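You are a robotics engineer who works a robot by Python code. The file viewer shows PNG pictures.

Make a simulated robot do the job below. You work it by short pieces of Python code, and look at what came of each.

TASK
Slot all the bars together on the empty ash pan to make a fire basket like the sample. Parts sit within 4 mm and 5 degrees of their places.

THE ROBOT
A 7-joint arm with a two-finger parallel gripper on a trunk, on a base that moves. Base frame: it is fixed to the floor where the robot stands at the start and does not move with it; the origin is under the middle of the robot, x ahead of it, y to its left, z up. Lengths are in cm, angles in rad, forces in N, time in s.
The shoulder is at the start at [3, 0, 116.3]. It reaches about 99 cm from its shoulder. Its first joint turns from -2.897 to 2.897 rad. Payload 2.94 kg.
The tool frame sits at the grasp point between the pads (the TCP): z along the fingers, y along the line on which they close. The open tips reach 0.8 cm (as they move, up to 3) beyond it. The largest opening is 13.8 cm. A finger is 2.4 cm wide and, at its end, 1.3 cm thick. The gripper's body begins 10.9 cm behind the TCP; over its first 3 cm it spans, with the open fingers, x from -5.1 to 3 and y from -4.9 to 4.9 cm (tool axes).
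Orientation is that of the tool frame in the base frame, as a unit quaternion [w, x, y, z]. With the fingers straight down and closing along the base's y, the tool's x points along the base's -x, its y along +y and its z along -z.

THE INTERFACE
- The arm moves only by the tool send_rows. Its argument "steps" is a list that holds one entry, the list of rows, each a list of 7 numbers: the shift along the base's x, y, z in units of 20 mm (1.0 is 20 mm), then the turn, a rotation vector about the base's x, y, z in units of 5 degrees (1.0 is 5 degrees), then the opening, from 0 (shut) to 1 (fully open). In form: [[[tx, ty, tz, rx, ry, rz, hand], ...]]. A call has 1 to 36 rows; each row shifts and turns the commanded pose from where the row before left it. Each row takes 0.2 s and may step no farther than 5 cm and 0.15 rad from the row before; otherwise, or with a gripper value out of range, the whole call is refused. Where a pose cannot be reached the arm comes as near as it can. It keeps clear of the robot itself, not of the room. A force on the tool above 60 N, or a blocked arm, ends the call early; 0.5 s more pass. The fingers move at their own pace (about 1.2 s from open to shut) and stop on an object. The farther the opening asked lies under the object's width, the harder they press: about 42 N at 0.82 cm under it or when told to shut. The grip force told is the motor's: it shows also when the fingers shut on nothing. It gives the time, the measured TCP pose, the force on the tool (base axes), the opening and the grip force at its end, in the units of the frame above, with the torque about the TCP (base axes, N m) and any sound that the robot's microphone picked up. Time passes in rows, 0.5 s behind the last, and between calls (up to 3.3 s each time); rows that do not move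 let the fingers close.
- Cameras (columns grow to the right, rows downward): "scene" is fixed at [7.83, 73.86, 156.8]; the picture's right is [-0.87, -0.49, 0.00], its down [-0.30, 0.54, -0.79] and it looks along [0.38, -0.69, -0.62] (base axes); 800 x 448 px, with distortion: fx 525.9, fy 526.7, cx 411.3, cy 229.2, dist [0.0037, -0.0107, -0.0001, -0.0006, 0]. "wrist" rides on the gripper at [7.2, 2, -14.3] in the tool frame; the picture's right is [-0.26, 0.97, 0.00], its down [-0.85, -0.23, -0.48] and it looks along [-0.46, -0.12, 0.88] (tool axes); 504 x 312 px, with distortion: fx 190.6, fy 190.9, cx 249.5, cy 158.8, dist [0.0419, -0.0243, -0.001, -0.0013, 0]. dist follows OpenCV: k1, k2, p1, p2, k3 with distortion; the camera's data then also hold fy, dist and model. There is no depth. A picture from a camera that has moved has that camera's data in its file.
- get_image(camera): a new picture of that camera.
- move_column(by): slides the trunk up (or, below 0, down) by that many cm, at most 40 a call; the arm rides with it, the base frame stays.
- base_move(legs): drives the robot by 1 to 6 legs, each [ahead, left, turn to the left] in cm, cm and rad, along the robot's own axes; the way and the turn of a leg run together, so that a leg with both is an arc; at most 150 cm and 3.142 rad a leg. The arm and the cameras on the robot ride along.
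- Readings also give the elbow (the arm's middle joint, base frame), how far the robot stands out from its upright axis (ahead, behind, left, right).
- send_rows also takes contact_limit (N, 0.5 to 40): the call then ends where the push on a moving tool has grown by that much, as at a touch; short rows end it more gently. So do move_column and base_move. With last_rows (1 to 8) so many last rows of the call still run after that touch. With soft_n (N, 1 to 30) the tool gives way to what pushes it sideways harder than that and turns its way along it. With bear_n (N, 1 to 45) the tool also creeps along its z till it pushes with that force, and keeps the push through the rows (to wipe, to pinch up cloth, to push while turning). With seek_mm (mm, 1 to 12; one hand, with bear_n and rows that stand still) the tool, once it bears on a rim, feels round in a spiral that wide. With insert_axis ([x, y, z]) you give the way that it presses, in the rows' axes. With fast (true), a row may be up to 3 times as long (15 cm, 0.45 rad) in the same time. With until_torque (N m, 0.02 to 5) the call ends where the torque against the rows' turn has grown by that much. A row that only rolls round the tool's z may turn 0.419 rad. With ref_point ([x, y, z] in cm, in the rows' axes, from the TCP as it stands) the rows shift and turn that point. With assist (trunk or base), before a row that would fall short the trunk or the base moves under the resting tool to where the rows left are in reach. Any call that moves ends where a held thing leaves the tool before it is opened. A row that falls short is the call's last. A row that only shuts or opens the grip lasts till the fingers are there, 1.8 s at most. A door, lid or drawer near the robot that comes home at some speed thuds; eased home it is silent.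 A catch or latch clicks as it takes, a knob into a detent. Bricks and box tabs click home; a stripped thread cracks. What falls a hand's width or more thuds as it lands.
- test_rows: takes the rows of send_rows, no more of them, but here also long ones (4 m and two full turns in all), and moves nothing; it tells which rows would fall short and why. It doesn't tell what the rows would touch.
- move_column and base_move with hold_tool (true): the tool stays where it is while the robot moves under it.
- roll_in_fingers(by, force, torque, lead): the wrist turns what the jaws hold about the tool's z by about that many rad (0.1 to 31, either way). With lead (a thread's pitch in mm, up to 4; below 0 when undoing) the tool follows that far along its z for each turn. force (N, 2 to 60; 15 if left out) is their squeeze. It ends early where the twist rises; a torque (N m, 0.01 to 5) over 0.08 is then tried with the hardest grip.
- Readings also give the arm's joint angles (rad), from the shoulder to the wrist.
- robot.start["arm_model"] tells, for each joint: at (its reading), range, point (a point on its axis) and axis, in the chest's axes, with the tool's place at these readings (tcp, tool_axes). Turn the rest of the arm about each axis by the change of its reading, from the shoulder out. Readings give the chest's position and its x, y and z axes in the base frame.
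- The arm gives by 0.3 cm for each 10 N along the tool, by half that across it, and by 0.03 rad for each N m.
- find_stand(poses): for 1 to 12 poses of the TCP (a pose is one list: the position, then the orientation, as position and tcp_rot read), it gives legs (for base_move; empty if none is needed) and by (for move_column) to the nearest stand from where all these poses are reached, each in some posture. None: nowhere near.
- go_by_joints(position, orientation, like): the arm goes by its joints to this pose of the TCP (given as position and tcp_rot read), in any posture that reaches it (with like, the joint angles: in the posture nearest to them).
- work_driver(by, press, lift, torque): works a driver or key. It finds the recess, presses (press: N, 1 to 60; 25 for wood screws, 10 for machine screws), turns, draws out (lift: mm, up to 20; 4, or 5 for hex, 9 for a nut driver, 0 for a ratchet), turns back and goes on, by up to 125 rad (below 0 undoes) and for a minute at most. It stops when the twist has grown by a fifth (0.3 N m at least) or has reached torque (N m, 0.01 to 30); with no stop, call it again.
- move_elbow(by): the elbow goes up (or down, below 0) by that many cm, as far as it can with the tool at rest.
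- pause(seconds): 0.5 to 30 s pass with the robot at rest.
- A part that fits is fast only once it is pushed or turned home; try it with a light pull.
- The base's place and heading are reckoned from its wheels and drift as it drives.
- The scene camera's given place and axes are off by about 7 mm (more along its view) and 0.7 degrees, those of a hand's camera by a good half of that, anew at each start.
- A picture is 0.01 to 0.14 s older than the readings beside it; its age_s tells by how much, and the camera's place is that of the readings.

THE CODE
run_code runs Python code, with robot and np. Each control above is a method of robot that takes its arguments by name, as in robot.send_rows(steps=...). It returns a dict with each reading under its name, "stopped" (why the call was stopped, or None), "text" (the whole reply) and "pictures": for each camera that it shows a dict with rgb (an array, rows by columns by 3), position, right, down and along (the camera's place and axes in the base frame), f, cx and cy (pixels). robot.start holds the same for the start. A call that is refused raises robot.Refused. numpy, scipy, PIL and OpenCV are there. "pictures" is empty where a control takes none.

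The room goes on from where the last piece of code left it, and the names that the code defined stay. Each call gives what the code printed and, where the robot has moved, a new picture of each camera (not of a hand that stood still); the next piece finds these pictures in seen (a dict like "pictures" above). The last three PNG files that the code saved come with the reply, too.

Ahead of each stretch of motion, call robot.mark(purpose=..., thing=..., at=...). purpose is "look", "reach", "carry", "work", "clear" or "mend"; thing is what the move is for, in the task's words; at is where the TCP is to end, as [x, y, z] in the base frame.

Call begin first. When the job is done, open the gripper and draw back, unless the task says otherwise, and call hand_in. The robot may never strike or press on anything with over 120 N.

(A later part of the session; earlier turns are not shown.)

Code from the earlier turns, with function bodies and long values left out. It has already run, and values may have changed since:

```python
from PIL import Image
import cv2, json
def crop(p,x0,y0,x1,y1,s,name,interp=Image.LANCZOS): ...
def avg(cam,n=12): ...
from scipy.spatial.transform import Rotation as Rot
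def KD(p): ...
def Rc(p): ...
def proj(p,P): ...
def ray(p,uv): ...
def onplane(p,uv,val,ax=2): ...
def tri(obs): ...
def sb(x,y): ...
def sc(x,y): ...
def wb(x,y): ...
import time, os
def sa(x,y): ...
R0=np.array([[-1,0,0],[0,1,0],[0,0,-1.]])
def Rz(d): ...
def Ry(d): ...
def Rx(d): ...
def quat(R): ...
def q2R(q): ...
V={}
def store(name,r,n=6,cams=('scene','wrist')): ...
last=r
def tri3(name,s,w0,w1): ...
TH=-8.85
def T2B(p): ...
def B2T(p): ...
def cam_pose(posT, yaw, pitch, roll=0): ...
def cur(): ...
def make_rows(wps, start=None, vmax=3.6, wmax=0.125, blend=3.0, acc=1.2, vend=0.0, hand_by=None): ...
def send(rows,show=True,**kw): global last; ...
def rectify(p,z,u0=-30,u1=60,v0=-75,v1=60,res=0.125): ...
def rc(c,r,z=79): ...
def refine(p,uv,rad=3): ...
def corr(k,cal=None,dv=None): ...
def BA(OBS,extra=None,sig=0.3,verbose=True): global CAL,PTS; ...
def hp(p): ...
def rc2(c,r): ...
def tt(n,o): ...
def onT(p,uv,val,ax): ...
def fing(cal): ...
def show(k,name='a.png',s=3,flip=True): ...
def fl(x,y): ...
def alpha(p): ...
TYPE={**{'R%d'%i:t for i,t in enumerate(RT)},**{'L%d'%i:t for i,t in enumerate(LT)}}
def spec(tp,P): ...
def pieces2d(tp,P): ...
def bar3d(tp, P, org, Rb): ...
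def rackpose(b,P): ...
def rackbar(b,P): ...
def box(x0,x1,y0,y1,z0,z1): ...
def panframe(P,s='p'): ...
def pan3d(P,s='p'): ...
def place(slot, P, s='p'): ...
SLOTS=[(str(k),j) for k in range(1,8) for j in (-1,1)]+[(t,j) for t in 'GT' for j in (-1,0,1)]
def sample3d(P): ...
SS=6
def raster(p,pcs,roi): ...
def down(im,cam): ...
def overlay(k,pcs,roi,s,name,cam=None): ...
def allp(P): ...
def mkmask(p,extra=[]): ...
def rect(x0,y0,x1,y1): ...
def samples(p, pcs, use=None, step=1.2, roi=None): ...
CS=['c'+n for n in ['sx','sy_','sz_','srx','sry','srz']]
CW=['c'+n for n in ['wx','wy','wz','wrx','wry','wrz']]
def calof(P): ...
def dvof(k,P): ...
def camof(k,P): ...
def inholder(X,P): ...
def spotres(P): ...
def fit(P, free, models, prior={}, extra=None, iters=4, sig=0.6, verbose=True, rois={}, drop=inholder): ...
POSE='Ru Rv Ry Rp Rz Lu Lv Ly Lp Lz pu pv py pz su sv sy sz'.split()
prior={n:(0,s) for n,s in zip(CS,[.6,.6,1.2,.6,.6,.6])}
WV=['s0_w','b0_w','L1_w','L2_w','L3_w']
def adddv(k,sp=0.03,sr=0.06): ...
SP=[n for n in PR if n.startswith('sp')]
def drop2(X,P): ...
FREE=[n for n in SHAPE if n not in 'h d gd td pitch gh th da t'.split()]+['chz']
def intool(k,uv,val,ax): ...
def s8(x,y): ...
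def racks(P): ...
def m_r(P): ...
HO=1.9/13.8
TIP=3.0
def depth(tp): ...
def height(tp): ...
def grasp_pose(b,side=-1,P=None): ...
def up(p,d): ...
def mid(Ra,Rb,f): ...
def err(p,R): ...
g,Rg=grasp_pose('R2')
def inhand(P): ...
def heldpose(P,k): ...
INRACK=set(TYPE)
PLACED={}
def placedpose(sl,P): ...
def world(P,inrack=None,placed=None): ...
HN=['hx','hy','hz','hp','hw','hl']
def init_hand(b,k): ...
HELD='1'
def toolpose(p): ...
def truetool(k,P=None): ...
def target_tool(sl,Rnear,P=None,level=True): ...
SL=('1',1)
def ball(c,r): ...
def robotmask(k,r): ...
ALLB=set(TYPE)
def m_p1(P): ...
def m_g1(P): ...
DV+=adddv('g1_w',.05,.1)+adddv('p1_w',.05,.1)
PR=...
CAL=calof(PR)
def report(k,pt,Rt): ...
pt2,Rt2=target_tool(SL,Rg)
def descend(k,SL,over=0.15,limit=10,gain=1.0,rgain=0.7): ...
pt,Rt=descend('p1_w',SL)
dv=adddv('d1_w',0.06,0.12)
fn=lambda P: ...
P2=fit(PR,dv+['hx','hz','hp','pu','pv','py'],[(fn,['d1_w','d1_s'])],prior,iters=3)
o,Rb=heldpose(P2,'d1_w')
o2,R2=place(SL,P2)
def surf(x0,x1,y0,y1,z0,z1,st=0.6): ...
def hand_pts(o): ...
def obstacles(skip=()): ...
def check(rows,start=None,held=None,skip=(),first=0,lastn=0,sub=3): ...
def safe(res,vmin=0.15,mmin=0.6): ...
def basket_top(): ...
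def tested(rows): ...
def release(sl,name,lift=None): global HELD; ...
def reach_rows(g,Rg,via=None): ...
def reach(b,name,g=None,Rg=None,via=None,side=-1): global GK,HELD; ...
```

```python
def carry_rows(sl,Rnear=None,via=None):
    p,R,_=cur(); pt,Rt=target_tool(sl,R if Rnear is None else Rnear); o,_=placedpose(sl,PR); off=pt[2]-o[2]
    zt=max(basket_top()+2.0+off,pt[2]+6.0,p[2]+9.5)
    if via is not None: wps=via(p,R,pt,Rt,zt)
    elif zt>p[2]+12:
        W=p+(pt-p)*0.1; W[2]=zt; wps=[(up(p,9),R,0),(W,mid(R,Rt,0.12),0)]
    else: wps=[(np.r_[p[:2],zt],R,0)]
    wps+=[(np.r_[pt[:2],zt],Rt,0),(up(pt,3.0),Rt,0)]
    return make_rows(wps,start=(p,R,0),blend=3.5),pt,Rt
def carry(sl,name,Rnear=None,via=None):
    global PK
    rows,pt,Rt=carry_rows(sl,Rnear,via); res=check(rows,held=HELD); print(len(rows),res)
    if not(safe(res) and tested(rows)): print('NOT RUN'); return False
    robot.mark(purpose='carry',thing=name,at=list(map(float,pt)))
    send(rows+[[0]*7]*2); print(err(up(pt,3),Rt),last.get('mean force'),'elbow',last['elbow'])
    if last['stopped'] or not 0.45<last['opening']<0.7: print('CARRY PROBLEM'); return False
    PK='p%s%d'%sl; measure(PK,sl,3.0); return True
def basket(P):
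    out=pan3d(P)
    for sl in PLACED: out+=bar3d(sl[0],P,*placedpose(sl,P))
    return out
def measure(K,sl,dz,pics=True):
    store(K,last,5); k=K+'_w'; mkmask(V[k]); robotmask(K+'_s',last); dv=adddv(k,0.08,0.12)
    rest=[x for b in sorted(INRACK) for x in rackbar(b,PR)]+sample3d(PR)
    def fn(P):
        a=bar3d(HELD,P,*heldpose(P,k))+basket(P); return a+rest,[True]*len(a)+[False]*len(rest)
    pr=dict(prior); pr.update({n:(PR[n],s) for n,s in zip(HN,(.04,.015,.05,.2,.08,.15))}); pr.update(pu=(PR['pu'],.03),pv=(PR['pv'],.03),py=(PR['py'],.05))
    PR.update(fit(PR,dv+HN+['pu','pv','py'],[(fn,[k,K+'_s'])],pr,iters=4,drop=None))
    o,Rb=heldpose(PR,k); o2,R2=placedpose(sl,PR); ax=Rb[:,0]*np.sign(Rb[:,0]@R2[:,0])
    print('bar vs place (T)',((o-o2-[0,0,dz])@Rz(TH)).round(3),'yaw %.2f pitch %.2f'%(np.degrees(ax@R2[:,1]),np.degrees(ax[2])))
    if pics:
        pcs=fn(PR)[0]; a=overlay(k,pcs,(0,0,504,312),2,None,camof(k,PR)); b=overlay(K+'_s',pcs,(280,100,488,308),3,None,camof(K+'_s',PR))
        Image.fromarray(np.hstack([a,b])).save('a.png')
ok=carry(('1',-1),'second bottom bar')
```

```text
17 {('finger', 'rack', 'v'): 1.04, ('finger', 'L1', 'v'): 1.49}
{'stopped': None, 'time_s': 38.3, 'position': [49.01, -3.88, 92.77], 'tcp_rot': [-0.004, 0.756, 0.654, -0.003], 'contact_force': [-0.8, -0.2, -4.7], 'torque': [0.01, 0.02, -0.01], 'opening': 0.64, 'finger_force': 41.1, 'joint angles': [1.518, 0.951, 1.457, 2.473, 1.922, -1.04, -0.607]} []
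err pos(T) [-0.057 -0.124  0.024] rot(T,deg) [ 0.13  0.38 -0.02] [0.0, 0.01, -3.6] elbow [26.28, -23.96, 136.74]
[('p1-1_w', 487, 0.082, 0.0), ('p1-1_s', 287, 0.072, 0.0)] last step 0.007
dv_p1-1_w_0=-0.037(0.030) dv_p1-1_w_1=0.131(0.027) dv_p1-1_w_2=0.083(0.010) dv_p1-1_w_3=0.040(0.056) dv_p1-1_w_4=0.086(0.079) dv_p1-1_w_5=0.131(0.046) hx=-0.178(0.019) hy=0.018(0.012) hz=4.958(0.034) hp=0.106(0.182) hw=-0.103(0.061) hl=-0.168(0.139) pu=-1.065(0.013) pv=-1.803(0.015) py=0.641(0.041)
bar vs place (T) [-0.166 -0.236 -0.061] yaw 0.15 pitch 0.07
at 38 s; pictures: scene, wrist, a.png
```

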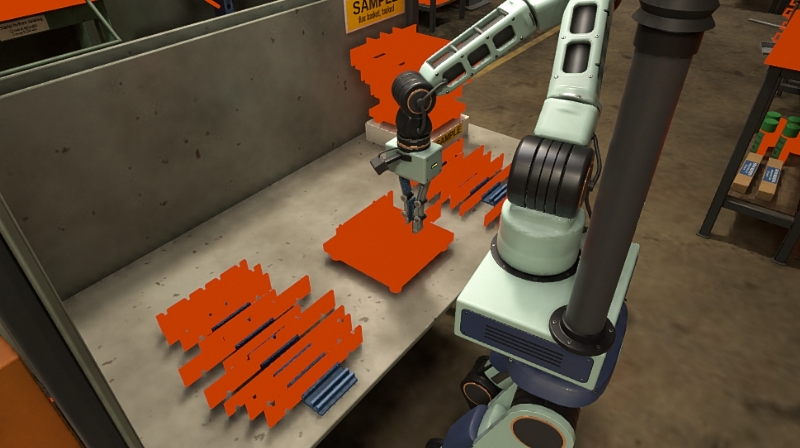

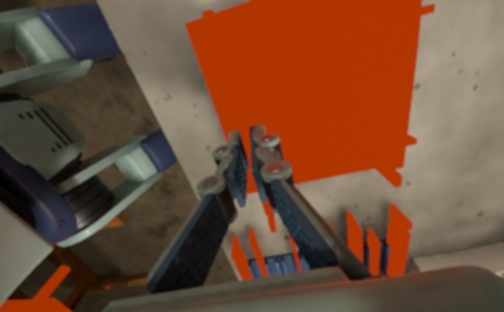

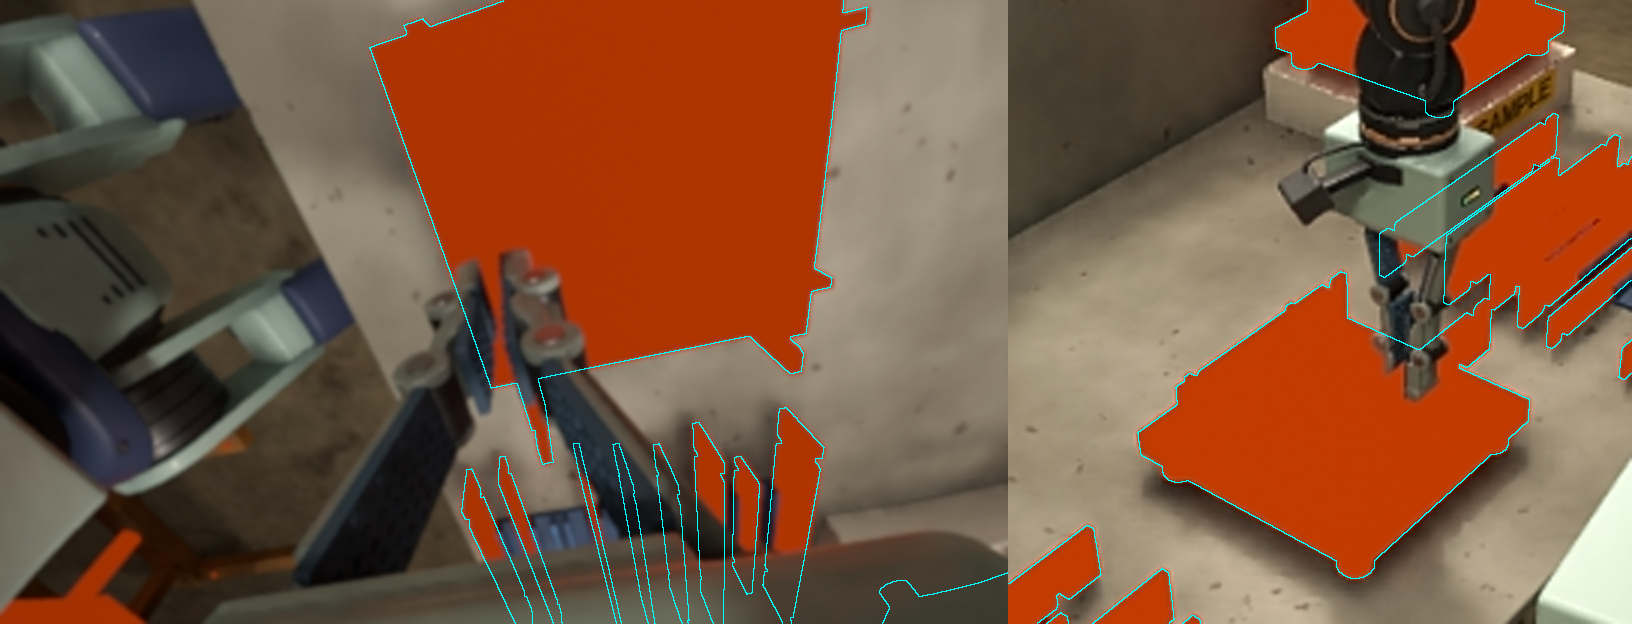

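```python
CMD=list(truetool(PK+'_w')); LOG=[]
def send(rows,show=True,**kw):
    global last
    for i in range(0,len(rows),36):
        last=robot.send_rows(steps=[rows[i:i+36]],**kw)
        for r_ in rows[i:i+36]:
            CMD[0]=CMD[0]+np.array(r_[:3])*2; CMD[1]=Rot.from_rotvec(np.radians(np.array(r_[3:6])*5)).as_matrix()@CMD[1]
        if last['stopped']: break
    p,R=np.array(last['position']),q2R(last['tcp_rot'])
    d=np.r_[(p-CMD[0])@Rz(TH),np.degrees(Rot.from_matrix(R@CMD[1].T).as_rotvec())@Rz(TH)]; LOG.append(d)
    if last['stopped'] or np.abs(d[:3]).max()>0.6: CMD[0],CMD[1]=p,R; print('rebased')
    if show: print({k:last[k] for k in ('stopped','position','torque','opening') if k in last},'read-cmd',d.round(2), [l for l in last['text'].split('\n') if ':' not in l or 'sound' in l or 'short' in l or 'heard' in l])
    return last
def descend(k,SL,over=0.15,limit=12,gain=0.9,rgain=0.6):
    p,R=truetool(k); pt,Rt=target_tool(SL,R); d=pt-p; d[2]-=over; d[:2]*=gain
    print('true-cmd',((p-CMD[0])@Rz(TH)).round(2),(np.degrees(Rot.from_matrix(R@CMD[1].T).as_rotvec())@Rz(TH)).round(2))
    rv=np.degrees(Rot.from_matrix(Rt@R.T).as_rotvec())*rgain
    st=np.array([.25,.4,.5,.5,.5,.45,.3,.15]); st=st/st.sum(); lat=np.zeros(len(st)); lat[:2]=[.75,.25]
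    rows=[[d[0]*l/2,d[1]*l/2,d[2]*s/2]+list(rv*l/5)+[0] for s,l in zip(st,lat)]+[[0]*7]*2
    send([[float(x) for x in r_] for r_ in rows],contact_limit=limit); print(err(pt,Rt),'mean force',last.get('mean force'),last['contact_force'])
    measure('d%s%d'%SL,SL,0.0)
descend(PK+'_w',('1',-1))
```

```text
true-cmd [0. 0. 0.] [0. 0. 0.]
{'stopped': None, 'position': [49.31, -3.69, 89.86], 'torque': [0.15, -0.01, -0.03], 'opening': 0.64} read-cmd [ 0.23  0.15  0.26  0.01 -0.45 -0.1 ] []
err pos(T) [0.219 0.122 0.107] rot(T,deg) [ 0.03 -0.25 -0.04] mean force [-0.7, -0.06, 0.35] [-0.1, -1.0, -0.3]
[('d1-1_w', 500, 0.057, 0.0), ('d1-1_s', 240, 0.07, 0.0)] last step 0.028
dv_d1-1_w_0=-0.117(0.031) dv_d1-1_w_1=0.026(0.023) dv_d1-1_w_2=-0.095(0.009) dv_d1-1_w_3=0.090(0.047) dv_d1-1_w_4=0.128(0.081) dv_d1-1_w_5=0.079(0.049) hx=-0.167(0.019) hy=0.017(0.013) hz=4.969(0.035) hp=0.124(0.187) hw=-0.091(0.074) hl=-0.165(0.141) pu=-1.066(0.013) pv=-1.815(0.015) py=0.622(0.043)
bar vs place (T) [0.048 0.036 0.023] yaw 0.06 pitch -0.01
at 40 s; pictures: scene, wrist, a.png
```

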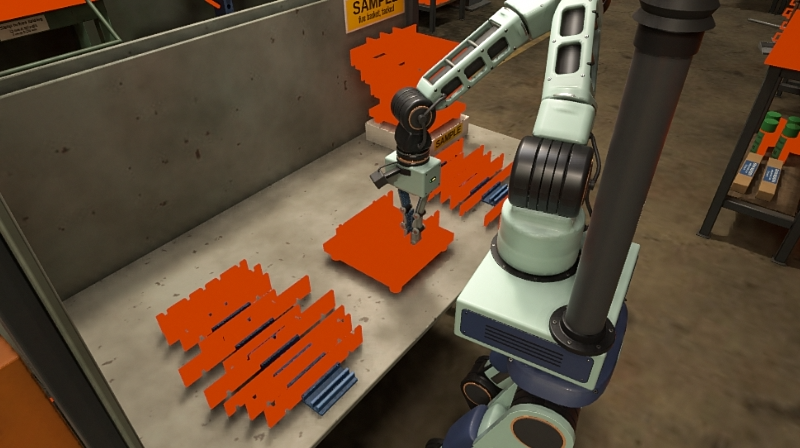

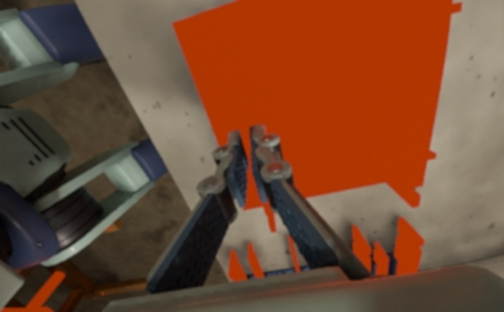

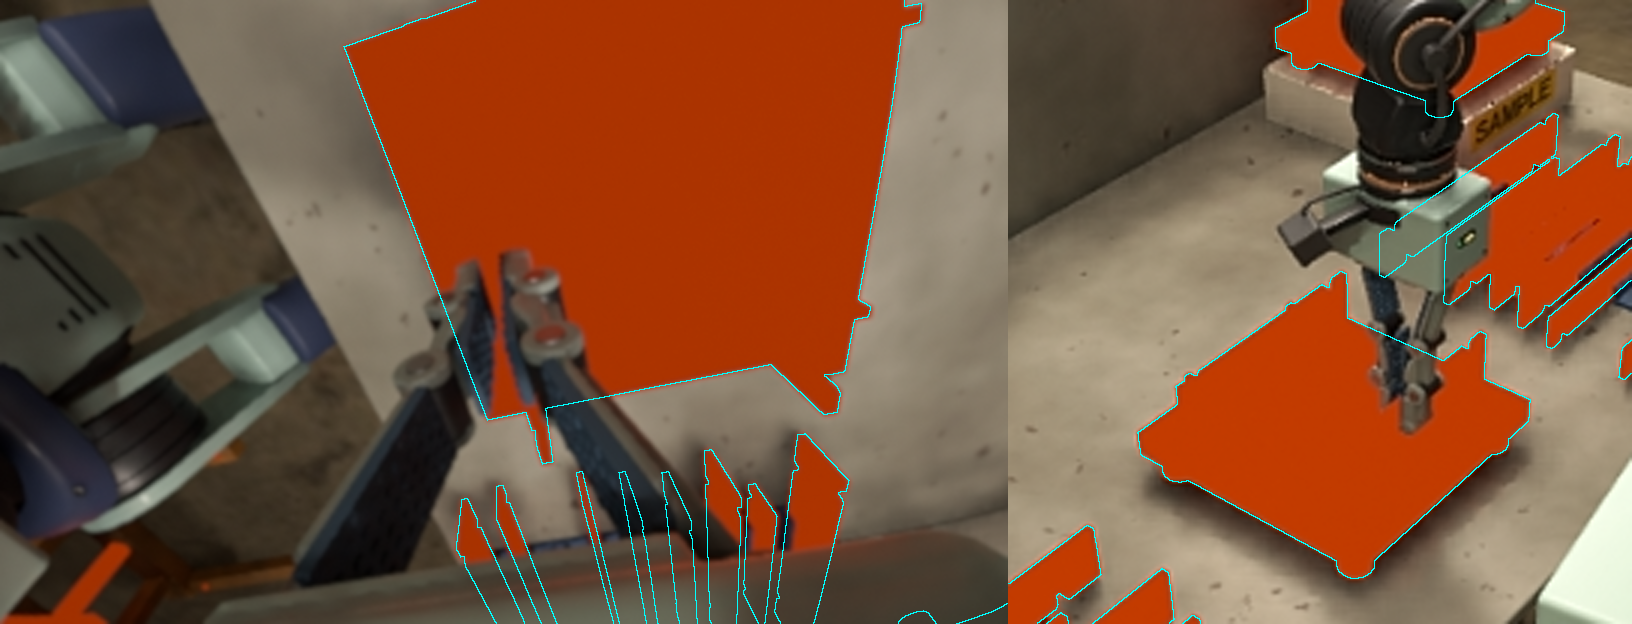

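```python
def cur(): return CMD[0].copy(),CMD[1].copy(),last['opening']/13.8
def blend_cmd(k,f=0.5,fz=0.0):
    p,R=truetool(k); d=p-CMD[0]; print('true-cmd',(d@Rz(TH)).round(2),(np.degrees(Rot.from_matrix(R@CMD[1].T).as_rotvec())@Rz(TH)).round(2))
    CMD[0]=CMD[0]+d*[f,f,fz]; CMD[1]=mid(CMD[1],R,f)
blend_cmd('d1-1_w')
release(('1',-1),'second bottom bar')
ok=reach('L8','first bar of layer 2')
if ok: blend_cmd(GK+'_w',0.3,0.3); ok=carry(('2',-1),'first bar of layer 2',Rz(TH)@R0)
```

```text
true-cmd [0.06 0.04 0.18] [-0.05 -0.23 -0.  ]
{'stopped': None, 'position': [49.29, -3.72, 93.99], 'torque': [-0.02, -0.03, -0.02], 'opening': 1.88} read-cmd [ 0.19  0.09 -0.01  0.03 -0.34 -0.1 ] []
17 {('finger', 'L8', 'v'): 0.65, ('finger', 'rack', 'v'): 0.73, ('finger', 'L9', 'v'): 0.84, ('finger', 'L7', 'v'): 0.84, ('finger', '1/-1', 'MOVING'): 1.85, ('finger', '1/-1', 'v'): 1.87}
{'stopped': None, 'position': [72.65, 28.04, 85.21], 'torque': [0.01, 0.0, -0.01], 'opening': 0.62} read-cmd [ 0.07  0.05 -0.22 -0.07 -0.09 -0.03] []
err pos(T) [0. 0. 0.] rot(T,deg) [-0. -0.  0.] [0.17, 0.21, -0.29] elbow [55.88, 0.15, 125.13]
from rack: [0.006 0.065 4.871] pitch 0.12 yaw 0.09 dv [-0.048  0.102 -0.048  0.034  0.073  0.001]
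[('gL8_w', 1533, 0.22, 0.022)] last step 0.011
hx=-0.001(0.021) hy=0.016(0.008) hz=4.875(0.035) hp=0.223(0.140) hw=-0.031(0.045) hl=-0.518(0.107)
true-cmd [-0.06  0.   -0.13] [-0.12  0.05  0.09]
19 {('finger', 'rack', 'v'): 1.08, ('finger', 'L7', 'v'): 1.47, ('finger', 'L9', 'v'): 1.51}
{'stopped': None, 'position': [54.83, -12.51, 94.89], 'torque': [0.0, 0.01, -0.02], 'opening': 0.62} read-cmd [ 0.28 -0.06  0.02 -0.27  0.05 -0.12] []
err pos(T) [0. 0. 0.] rot(T,deg) [-0.  0.  0.] [0.23, -0.17, -4.14] elbow [24.66, -29.07, 127.38]
[('p2-1_w', 471, 0.092, 0.0), ('p2-1_s', 437, 0.075, 0.0)] last step 0.021
dv_p2-1_w_0=-0.064(0.037) dv_p2-1_w_1=-0.055(0.027) dv_p2-1_w_2=-0.031(0.016) dv_p2-1_w_3=-0.011(0.062) dv_p2-1_w_4=0.128(0.080) dv_p2-1_w_5=-0.055(0.045) hx=0.045(0.024) hy=0.019(0.012) hz=4.886(0.026) hp=0.179(0.153) hw=-0.002(0.057) hl=-0.335(0.131) pu=-1.053(0.013) pv=-1.818(0.013) py=0.652(0.040)
bar vs place (T) [ 0.132  0.052 -0.056] yaw -0.29 pitch -0.13
at 51 s; pictures: scene, wrist, a.png
```

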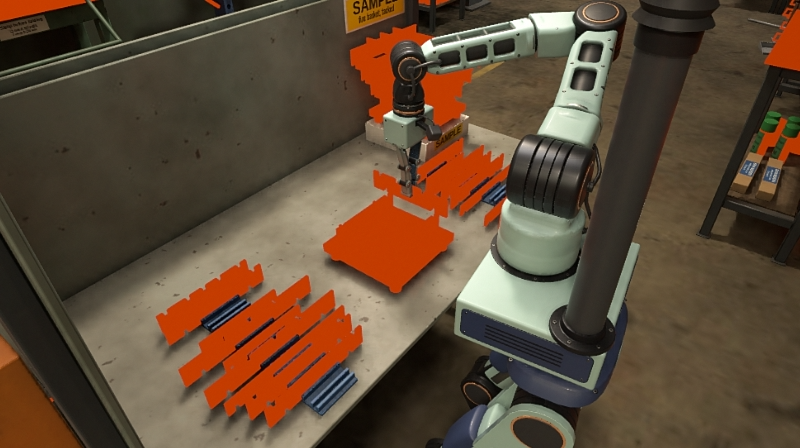

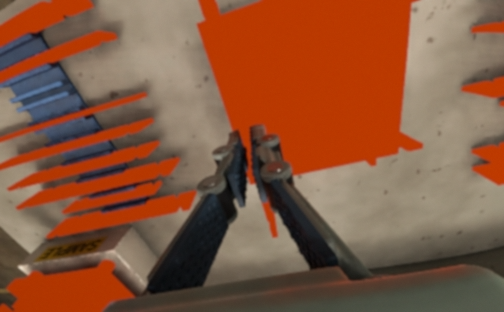

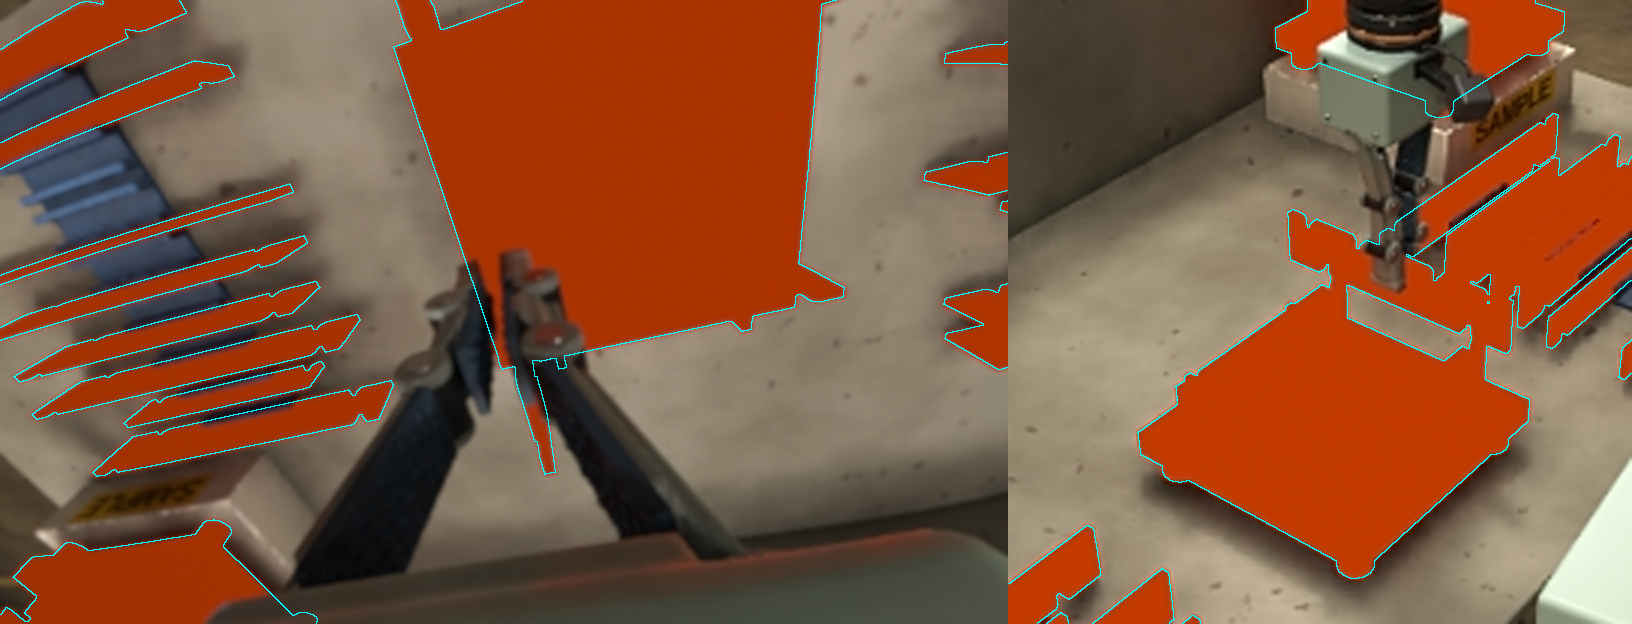

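```python
def err(p,R):
    q,Q=np.array(last['position']),q2R(last['tcp_rot']); return 'read err %s %s q %s'%(((q-p)@Rz(TH)).round(2),(np.degrees(Rot.from_matrix(Q@R.T).as_rotvec())@Rz(TH)).round(2),np.round(last['joint angles'],2))
descend(PK+'_w',('2',-1))
```

```text
true-cmd [ 0.21  0.07 -0.05] [-0.27  0.17 -0.23]
{'stopped': None, 'position': [54.66, -12.35, 92.03], 'torque': [-0.02, 0.12, -0.02], 'opening': 0.62} read-cmd [ 0.21  0.15  0.25 -0.2   0.15  0.18] []
read err [0.02 0.09 0.15] [-0.11  0.03  0.29] q [ 1.56  1.31  1.52  2.22  1.74 -1.37 -2.37] mean force [0.6, -0.92, 0.59] [0.4, -1.4, 0.5]
[('d2-1_w', 488, 0.085, 0.0), ('d2-1_s', 348, 0.088, 0.0)] last step 0.018
dv_d2-1_w_0=-0.070(0.033) dv_d2-1_w_1=-0.041(0.025) dv_d2-1_w_2=0.016(0.015) dv_d2-1_w_3=0.017(0.057) dv_d2-1_w_4=0.087(0.075) dv_d2-1_w_5=-0.050(0.045) hx=0.037(0.023) hy=0.025(0.013) hz=4.876(0.028) hp=0.246(0.152) hw=0.012(0.057) hl=-0.218(0.135) pu=-1.052(0.015) pv=-1.825(0.014) py=0.669(0.041)
bar vs place (T) [ 0.042 -0.011  0.009] yaw 0.07 pitch -0.08
at 54 s; pictures: scene, wrist, a.png
```

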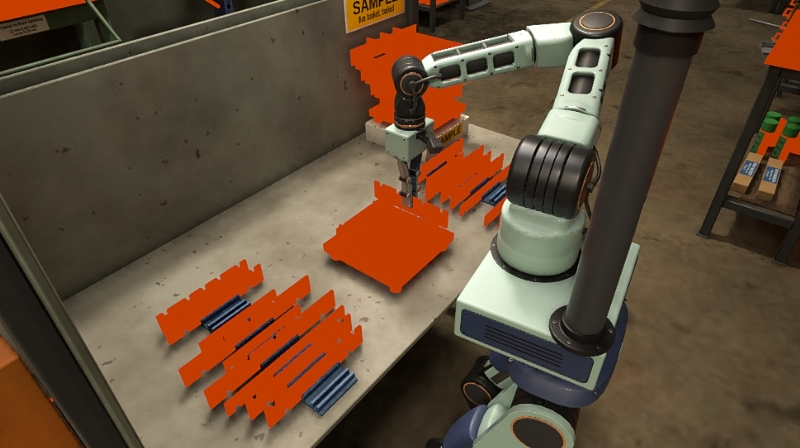

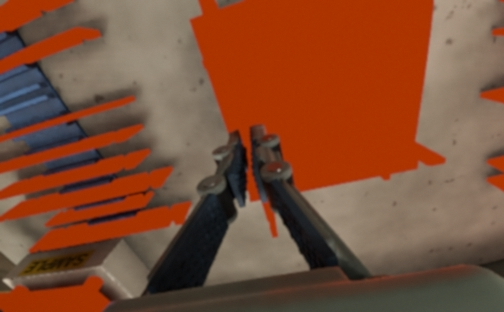

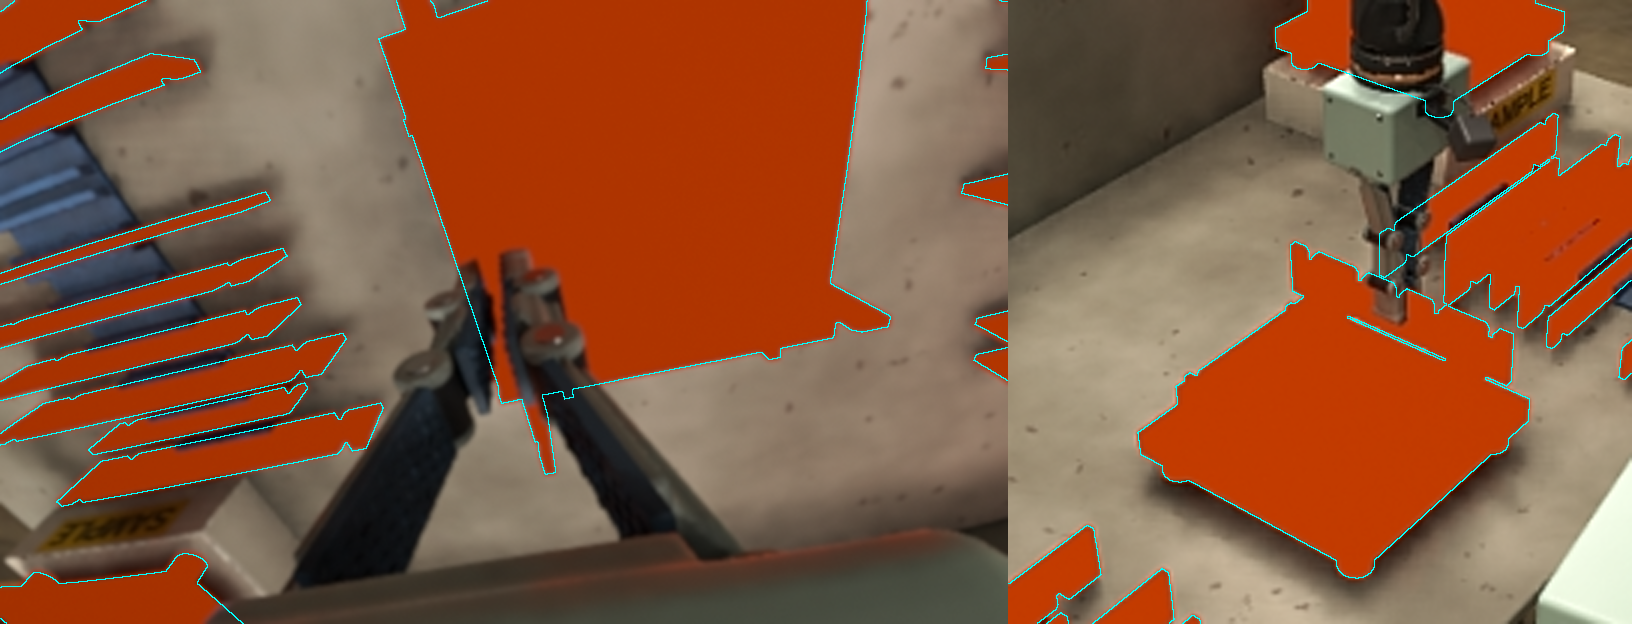

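```python
print(last['elbow'])
def viewmodel(k,inrack,placed,held=None,hp=None):
    inrack=set(inrack); placed=dict(placed); hp=hp or {n:PR[n] for n in HN}
    def fn(P):
        w=world(P,inrack,placed)
        if held is None: return w
        Q=dict(P); Q.update(hp); a=bar3d(held,Q,*heldpose(Q,k)); return a+w,[False]*len(a)+[True]*len(w)
    return fn
hp0=dict(hx=-0.17,hy=0.015,hz=4.95,hp=.1,hw=-.1,hl=-.2)
P1_={('1',1):1}; P2_={('1',1):1,('1',-1):1}
GV=[(allp,['s0_s']+WV),
    (viewmodel('g1_w',ALLB-{'R2'},{},'1',dict(hx=.03,hy=0,hz=4.88,hp=0,hw=0,hl=0)),['g1_w']),
    (viewmodel('p1_w',ALLB-{'R2'},{},'1',dict(hx=.03,hy=0,hz=4.88,hp=0,hw=0,hl=0)),['p1_w']),
    (viewmodel('gL0_w',ALLB-{'R2','L0'},P1_,'1',hp0),['gL0_w']),
    (viewmodel('p1-1_w',ALLB-{'R2','L0'},P1_,'1',hp0),['p1-1_w']),
    (viewmodel('gL8_w',INRACK,P2_,'2'),['gL8_w']),
    (viewmodel('p2-1_w',INRACK,P2_,'2'),['p2-1_w']),
    (viewmodel('d2-1_w',INRACK,P2_,'2'),['d2-1_w','d2-1_s'])]
DV=[]
for fn,ks in GV:
    for k in ks:
        if k.endswith('_w') and k!='s0_w': DV+=adddv(k,.06,.1)
def gfit(extra_free=[],iters=3):
    global PR,CAL
    fr=FREE+POSE+CS+CW+['cbx','cby','cbr','bias_scene','bias_wrist','zt']+extra_free
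    PR=fit(PR,fr+DV+SP,GV,prior,spotres,iters=iters,drop=drop3,verbose=False); CAL=calof(PR)
    print(' '.join('%s=%.3f'%(n,PR[n]) for n in fr))
def drop3(X,P):
    q=B2T(X); return inholder(X,P)&(q[:,2]<82.6)
t0=time.time(); gfit(); print(time.time()-t0)
for fn,ks in GV: 
    for k in ks:
        if k.endswith('_w'): print(k,dvof(k,PR).round(2))
overlay('gL8_w',GV[5][0](PR)[0],(0,0,504,312),3,'a.png',camof('gL8_w',PR));
```

```text
[24.94, -29.85, 125.67]
a0=5.760 e=1.765 w=0.737 ch=0.255 gl=8.767 gs=3.591 tl=13.809 ts=6.029 gb=7.564 tb=12.045 ps=10.391 pf=1.852 ph=4.038 fo=8.405 fr=1.342 rl=9.445 rz=7.046 z1=4.809 chz=0.992 Ru=-16.647 Rv=-36.876 Ry=0.515 Rp=3.492 Rz=80.468 Lu=-17.262 Lv=32.949 Ly=0.465 Lp=3.487 Lz=80.477 pu=-1.048 pv=-1.823 py=0.639 pz=80.037 su=27.817 sv=-50.397 sy=0.550 sz=86.046 csx=0.808 csy_=-0.677 csz_=-0.302 csrx=0.393 csry=0.278 csrz=0.001 cwx=0.201 cwy=0.332 cwz=1.376 cwrx=0.161 cwry=-0.413 cwrz=-0.187 cbx=0.287 cby=0.137 cbr=0.137 bias_scene=0.096 bias_wrist=0.154 zt=79.930
27.098700523376465
s0_w [0. 0. 0. 0. 0. 0.]
b0_w [ 0.06  0.02  0.02  0.01  0.09 -0.02]
L1_w [ 0.06  0.07  0.04 -0.01  0.05  0.05]
L2_w [-0.06  0.05 -0.05 -0.02  0.08  0.13]
L3_w [-0.17 -0.09 -0.07 -0.11 -0.1  -0.11]
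h1_w [ 0.13  0.05  0.03  0.02  0.18 -0.06]
g1_w [ 0.09  0.07 -0.03  0.14 -0.03  0.03]
p1_w [-0.01 -0.08 -0.   -0.02  0.1   0.16]
gL0_w [ 0.03 -0.03 -0.24 -0.12 -0.08 -0.03]
p1-1_w [-0.    0.06  0.11  0.11  0.09  0.08]
gL8_w [-0.04 -0.06  0.01 -0.01 -0.01 -0.06]
p2-1_w [-0.03 -0.04  0.   -0.01  0.17 -0.06]
d2-1_w [-0.05 -0.01  0.07 -0.05  0.1  -0.  ]
at 54 s; pictures: a.png
```

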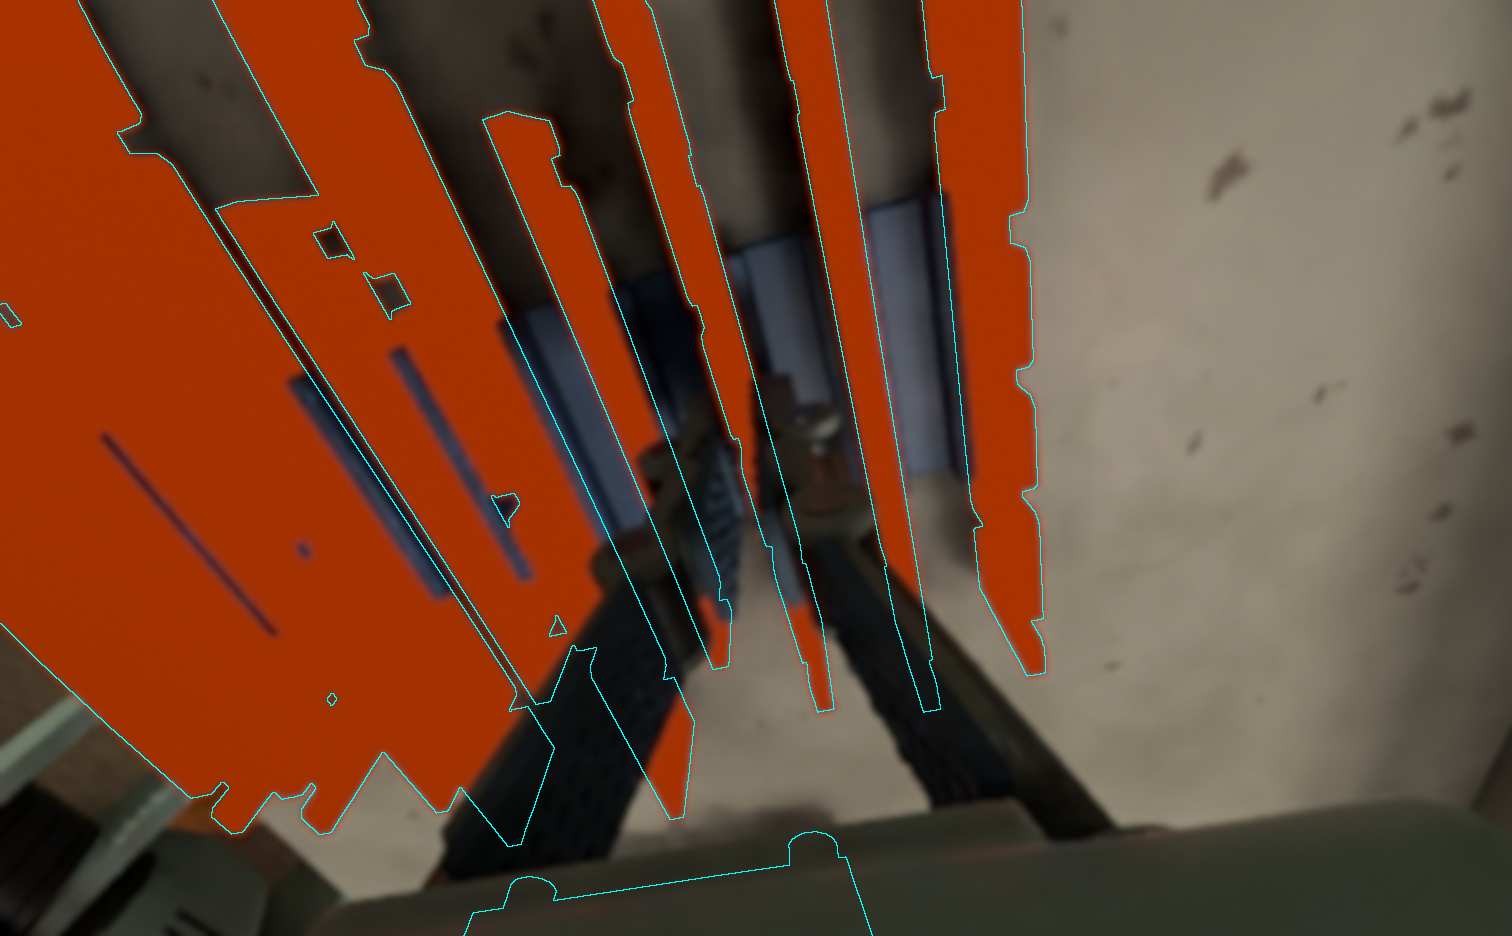

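```python
def finish(sl,name):
    blend_cmd('d%s%d_w'%sl,0.6); release(sl,name)
def fetch(b,sl,name,**kw):
    ok=reach(b,name,**kw)
    if ok:
        blend_cmd(GK+'_w',0.3,0.3); ok=carry(sl,name,None if sl[0] in '1357G' else Rz(TH)@R0)
    return ok
finish(('2',-1),'first bar of layer 2')
ok=fetch('L10',('2',1),'second bar of layer 2')
```

```text
true-cmd [0.24 0.06 0.16] [-0.17  0.14  0.04]
{'stopped': None, 'position': [54.65, -12.51, 96.31], 'torque': [0.01, 0.01, -0.01], 'opening': 1.89} read-cmd [ 0.08 -0.04  0.06 -0.1   0.07  0.04] []
20 {('finger', 'L10', 'v'): 0.65, ('finger', 'rack', 'v'): 0.78, ('finger', 'L9', 'v'): 0.84, ('finger', '2/-1', 'MOVING'): 1.82, ('finger', '2/-1', 'v'): 1.85}
{'stopped': None, 'position': [79.43, 26.84, 85.61], 'torque': [0.0, -0.06, -0.03], 'opening': 0.61} read-cmd [-0.08 -0.    0.13  0.07  0.09 -0.05] []
read err [-0.08 -0.    0.13] [ 0.07  0.09 -0.05] q [ 0.18  1.36  1.14  1.2   1.94 -1.26 -0.5 ] [0.66, 0.02, -0.05] elbow [56.81, 1.69, 121.96]
from rack: [0.147 0.083 4.999] pitch 0.09 yaw 0.13 dv [-0.204  0.053 -0.099 -0.031  0.112  0.115]
[('gL10_w', 1119, 0.151, 0.006)] last step 0.008
hx=0.169(0.021) hy=0.023(0.008) hz=5.016(0.035) hp=0.176(0.140) hw=-0.018(0.047) hl=-0.396(0.107)
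true-cmd [-0.07 -0.14 -0.  ] [-0.09  0.12  0.13]
19 {('finger', 'rack', 'v'): 1.17, ('finger', 'L9', 'v'): 1.46}
{'stopped': None, 'position': [56.95, 2.59, 95.15], 'torque': [0.0, 0.01, -0.01], 'opening': 0.61} read-cmd [ 0.02  0.06  0.09  0.19 -0.18 -0.26] []
read err [0.02 0.06 0.09] [ 0.19 -0.18 -0.26] q [ 1.2   1.24  1.6   2.27  1.83 -1.39 -1.94] [0.11, 0.06, -3.96] elbow [36.89, -25.2, 127.93]
[('p21_w', 715, 0.163, 0.007), ('p21_s', 329, 0.076, 0.0)] last step 0.022
dv_p21_w_0=-0.081(0.029) dv_p21_w_1=0.004(0.026) dv_p21_w_2=-0.181(0.017) dv_p21_w_3=-0.212(0.070) dv_p21_w_4=-0.229(0.053) dv_p21_w_5=0.112(0.047) hx=0.167(0.026) hy=0.025(0.012) hz=5.031(0.034) hp=0.141(0.176) hw=0.002(0.056) hl=-0.248(0.132) pu=-1.026(0.014) pv=-1.859(0.013) py=0.618(0.041)
bar vs place (T) [-0.032  0.1   -0.051] yaw -0.23 pitch 0.42
at 65 s; pictures: scene, wrist, a.png
```

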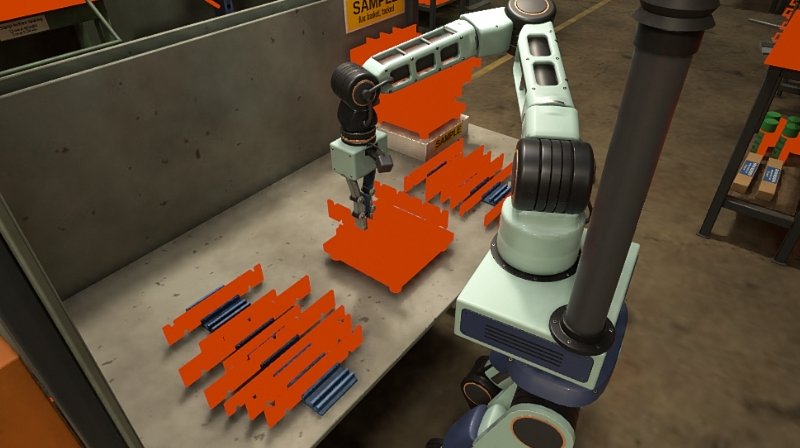

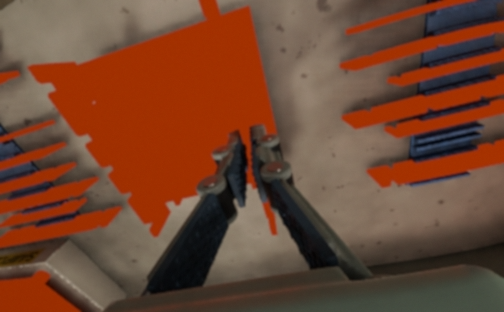

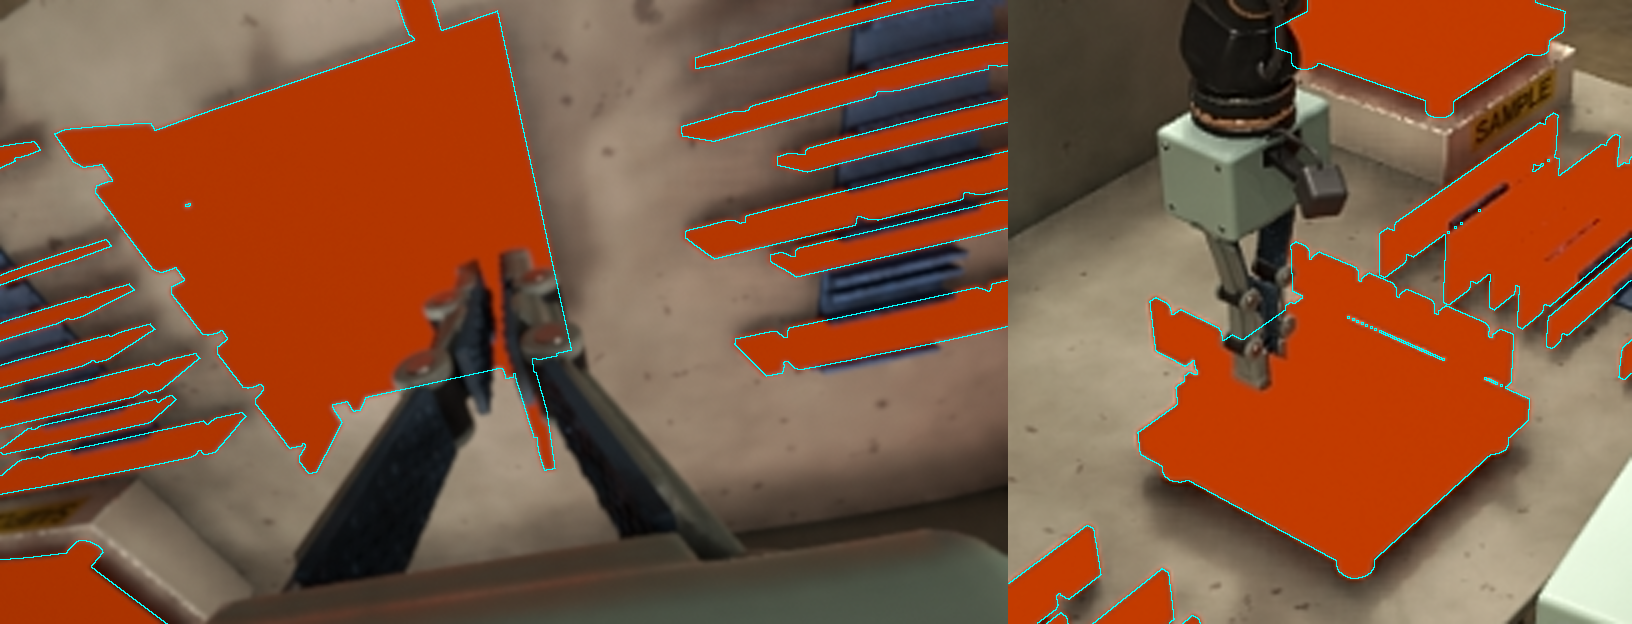

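```python
def bnames(sl): return ['B%s%d%s'%(sl[0],sl[1],s) for s in 'xyzwpl']
def measure(K,sl,dz,pics=True,new=True):
    if new: store(K,last,5); mkmask(V[K+'_w']); robotmask(K+'_s',last)
    k=K+'_w'; dv=adddv(k,0.08,0.12)
    rest=[x for b in sorted(INRACK) for x in rackbar(b,PR)]+sample3d(PR)
    def fn(P):
        a=bar3d(HELD,P,*heldpose(P,k))+basket(P); return a+rest,[True]*len(a)+[False]*len(rest)
    pr=dict(prior); pr.update({n:(PR[n],s) for n,s in zip(HN,(.04,.015,.05,.2,.08,.15))}); pr.update(pu=(PR['pu'],.03),pv=(PR['pv'],.03),py=(PR['py'],.05),hl=(0,.15),hw=(0,.08),hy=(0.015,.015))
    B=[]
    for s_ in PLACED:
        for n,s in zip(bnames(s_),(.04,.04,.02,.1,.08,.4)): pr[n]=(0.5*PR[n],s); B.append(n)
    P=fit(PR,dv+HN+['pu','pv','py']+B,[(fn,[k,K+'_s'])],pr,iters=4,drop=None,verbose=False); PR.update(P)
    pcs,use=fn(PR); st=[]
    for kk in (k,K+'_s'):
        s=samples(camof(kk,PR),pcs,use); r=s['o']-PR['bias_'+V[kk]['cam']]*s['w']; st.append((len(r),round(float(np.median(np.abs(r))),3),round(float((np.abs(r)>.8).mean()),3)))
    print(K,st,'dv',dvof(k,PR).round(2),'hand',np.round([PR[n] for n in HN],2),'pan',np.round([PR[n] for n in ('pu','pv','py')],3))
    big={'%s/%d'%s_:np.round([PR[n] for n in bnames(s_)],2).tolist() for s_ in PLACED if (np.abs([PR[n] for n in bnames(s_)])>[.08,.08,.05,.3,.25,.8]).any()}
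    if big: print('placed offsets',big)
    o,Rb=heldpose(PR,k); o2,R2=place(sl,PR); ax=Rb[:,0]*np.sign(Rb[:,0]@R2[:,0])
    print('bar vs place (T)',((o-o2-[0,0,dz])@Rz(TH)).round(3),'yaw %.2f pitch %.2f'%(np.degrees(ax@R2[:,1]),np.degrees(ax[2])))
    if pics:
        a=overlay(k,pcs,(0,0,504,312),2,None,camof(k,PR)); b=overlay(K+'_s',pcs,(280,90,488,298),3,None,camof(K+'_s',PR))
        Image.fromarray(np.hstack([a,b])).save('a.png')
measure(PK,('2',1),3.0,False,False)
descend(PK+'_w',('2',1))
```

```text
p21 [(725, 0.069, 0.0), (399, 0.066, 0.0)] dv [ 0.   -0.05 -0.09 -0.09 -0.06  0.14] hand [0.16 0.01 5.05 0.15 0.02 0.06] pan [-1.035 -1.85   0.596]
placed offsets {'2/-1': [0.07, -0.09, -0.0, 0.02, 0.02, -0.11]}
bar vs place (T) [ 0.008  0.068 -0.003] yaw -0.21 pitch 0.23
true-cmd [0.   0.05 0.03] [ 0.07 -0.2  -0.21]
{'stopped': None, 'position': [56.9, 2.53, 91.99], 'torque': [-0.02, -0.11, 0.02], 'opening': 0.61} read-cmd [-0.03  0.09  0.08  0.16  0.04  0.19] []
read err [-0.03  0.05 -0.1 ] [-0.06  0.15  0.32] q [ 1.18  1.28  1.52  2.27  1.76 -1.34 -1.94] mean force [-0.88, -0.81, 2.68] [-1.5, -0.4, 2.8]
d21 [(748, 0.099, 0.0), (361, 0.063, 0.0)] dv [-0.19 -0.11 -0.07 -0.1   0.06 -0.  ] hand [ 0.18  0.    5.04  0.13  0.03 -0.01] pan [-1.038 -1.832  0.582]
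placed offsets {'2/-1': [0.07, -0.1, 0.0, 0.03, 0.04, -0.25]}
bar vs place (T) [-0.044 -0.029 -0.022] yaw 0.33 pitch -0.05
at 67 s; pictures: scene, wrist, a.png
```

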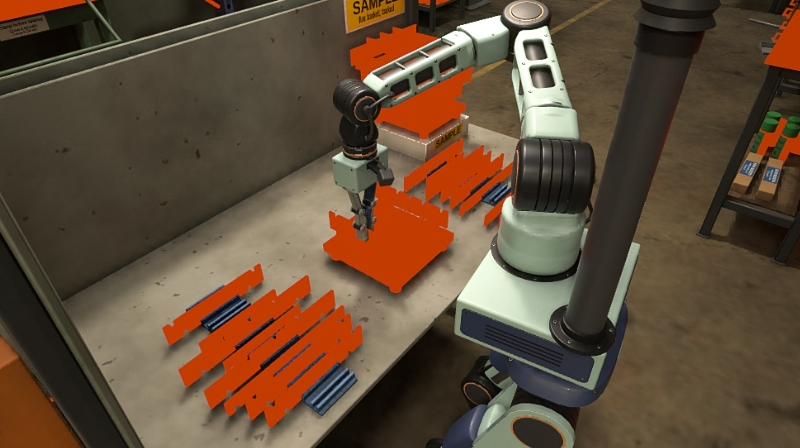

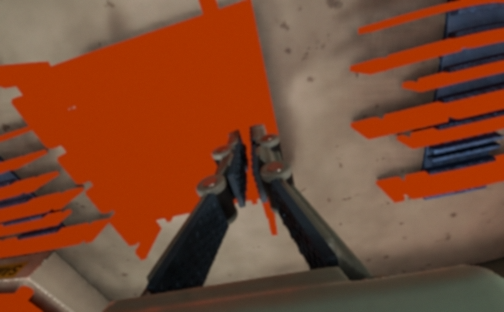

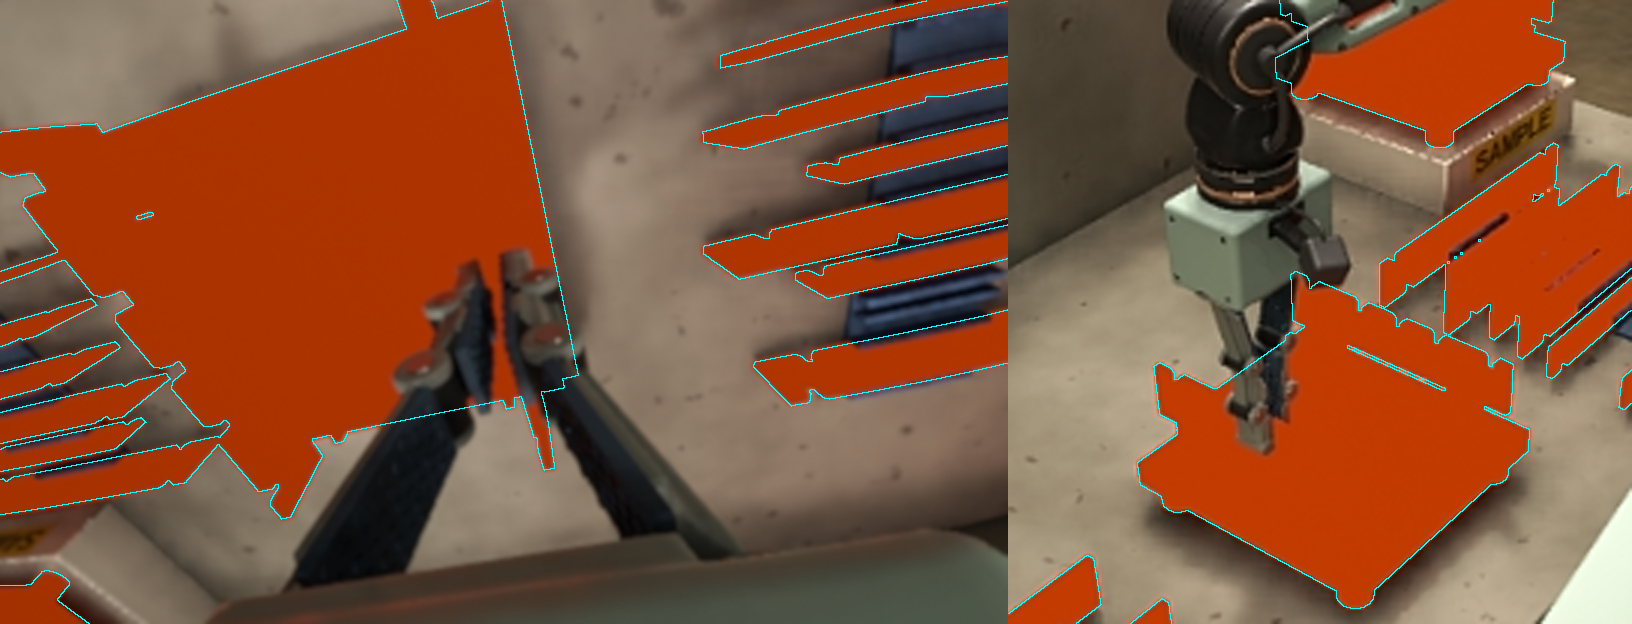

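```python
c=camof('gL8_w',PR)
for b,pts,sg in (('L10',[wb(948,195),wb(960,330),wb(972,470)],-1),('L6',[wb(394,350),wb(522,580)],1)):
    u=B2T(rackpose(b,PR)[0])[0]; print(b,onT(c,pts,u+sg*0.35,0))
c=camof('g1_w',PR)
for b,pts,sg in (('R0',[wb(497,322),wb(600,530)],1),('R5',[wb(1086,155),wb(1084,450)],-1),('R6',[wb(1235,110),wb(1203,430)],-1)):
    u=B2T(rackpose(b,PR)[0])[0]; print(b,onT(c,pts,u+sg*0.35,0))
print(PR['Lz'],PR['Rz'])
```

```text
L10 [[17.259 37.569 81.236]
 [17.259 33.88  81.332]
 [17.259 29.033 81.34 ]]
L6 [[ 4.01  38.125 86.303]
 [ 4.01  31.779 86.413]]
R0 [[-16.297 -32.476  81.274]
 [-16.297 -40.383  80.889]]
R5 [[  0.462 -32.419  81.337]
 [  0.462 -40.973  81.515]]
R6 [[  3.954 -32.332  81.434]
 [  3.954 -41.11   81.603]]
80.47738702425363 80.4675222841618
at 67 s; pictures: none, as the robot has not moved
```

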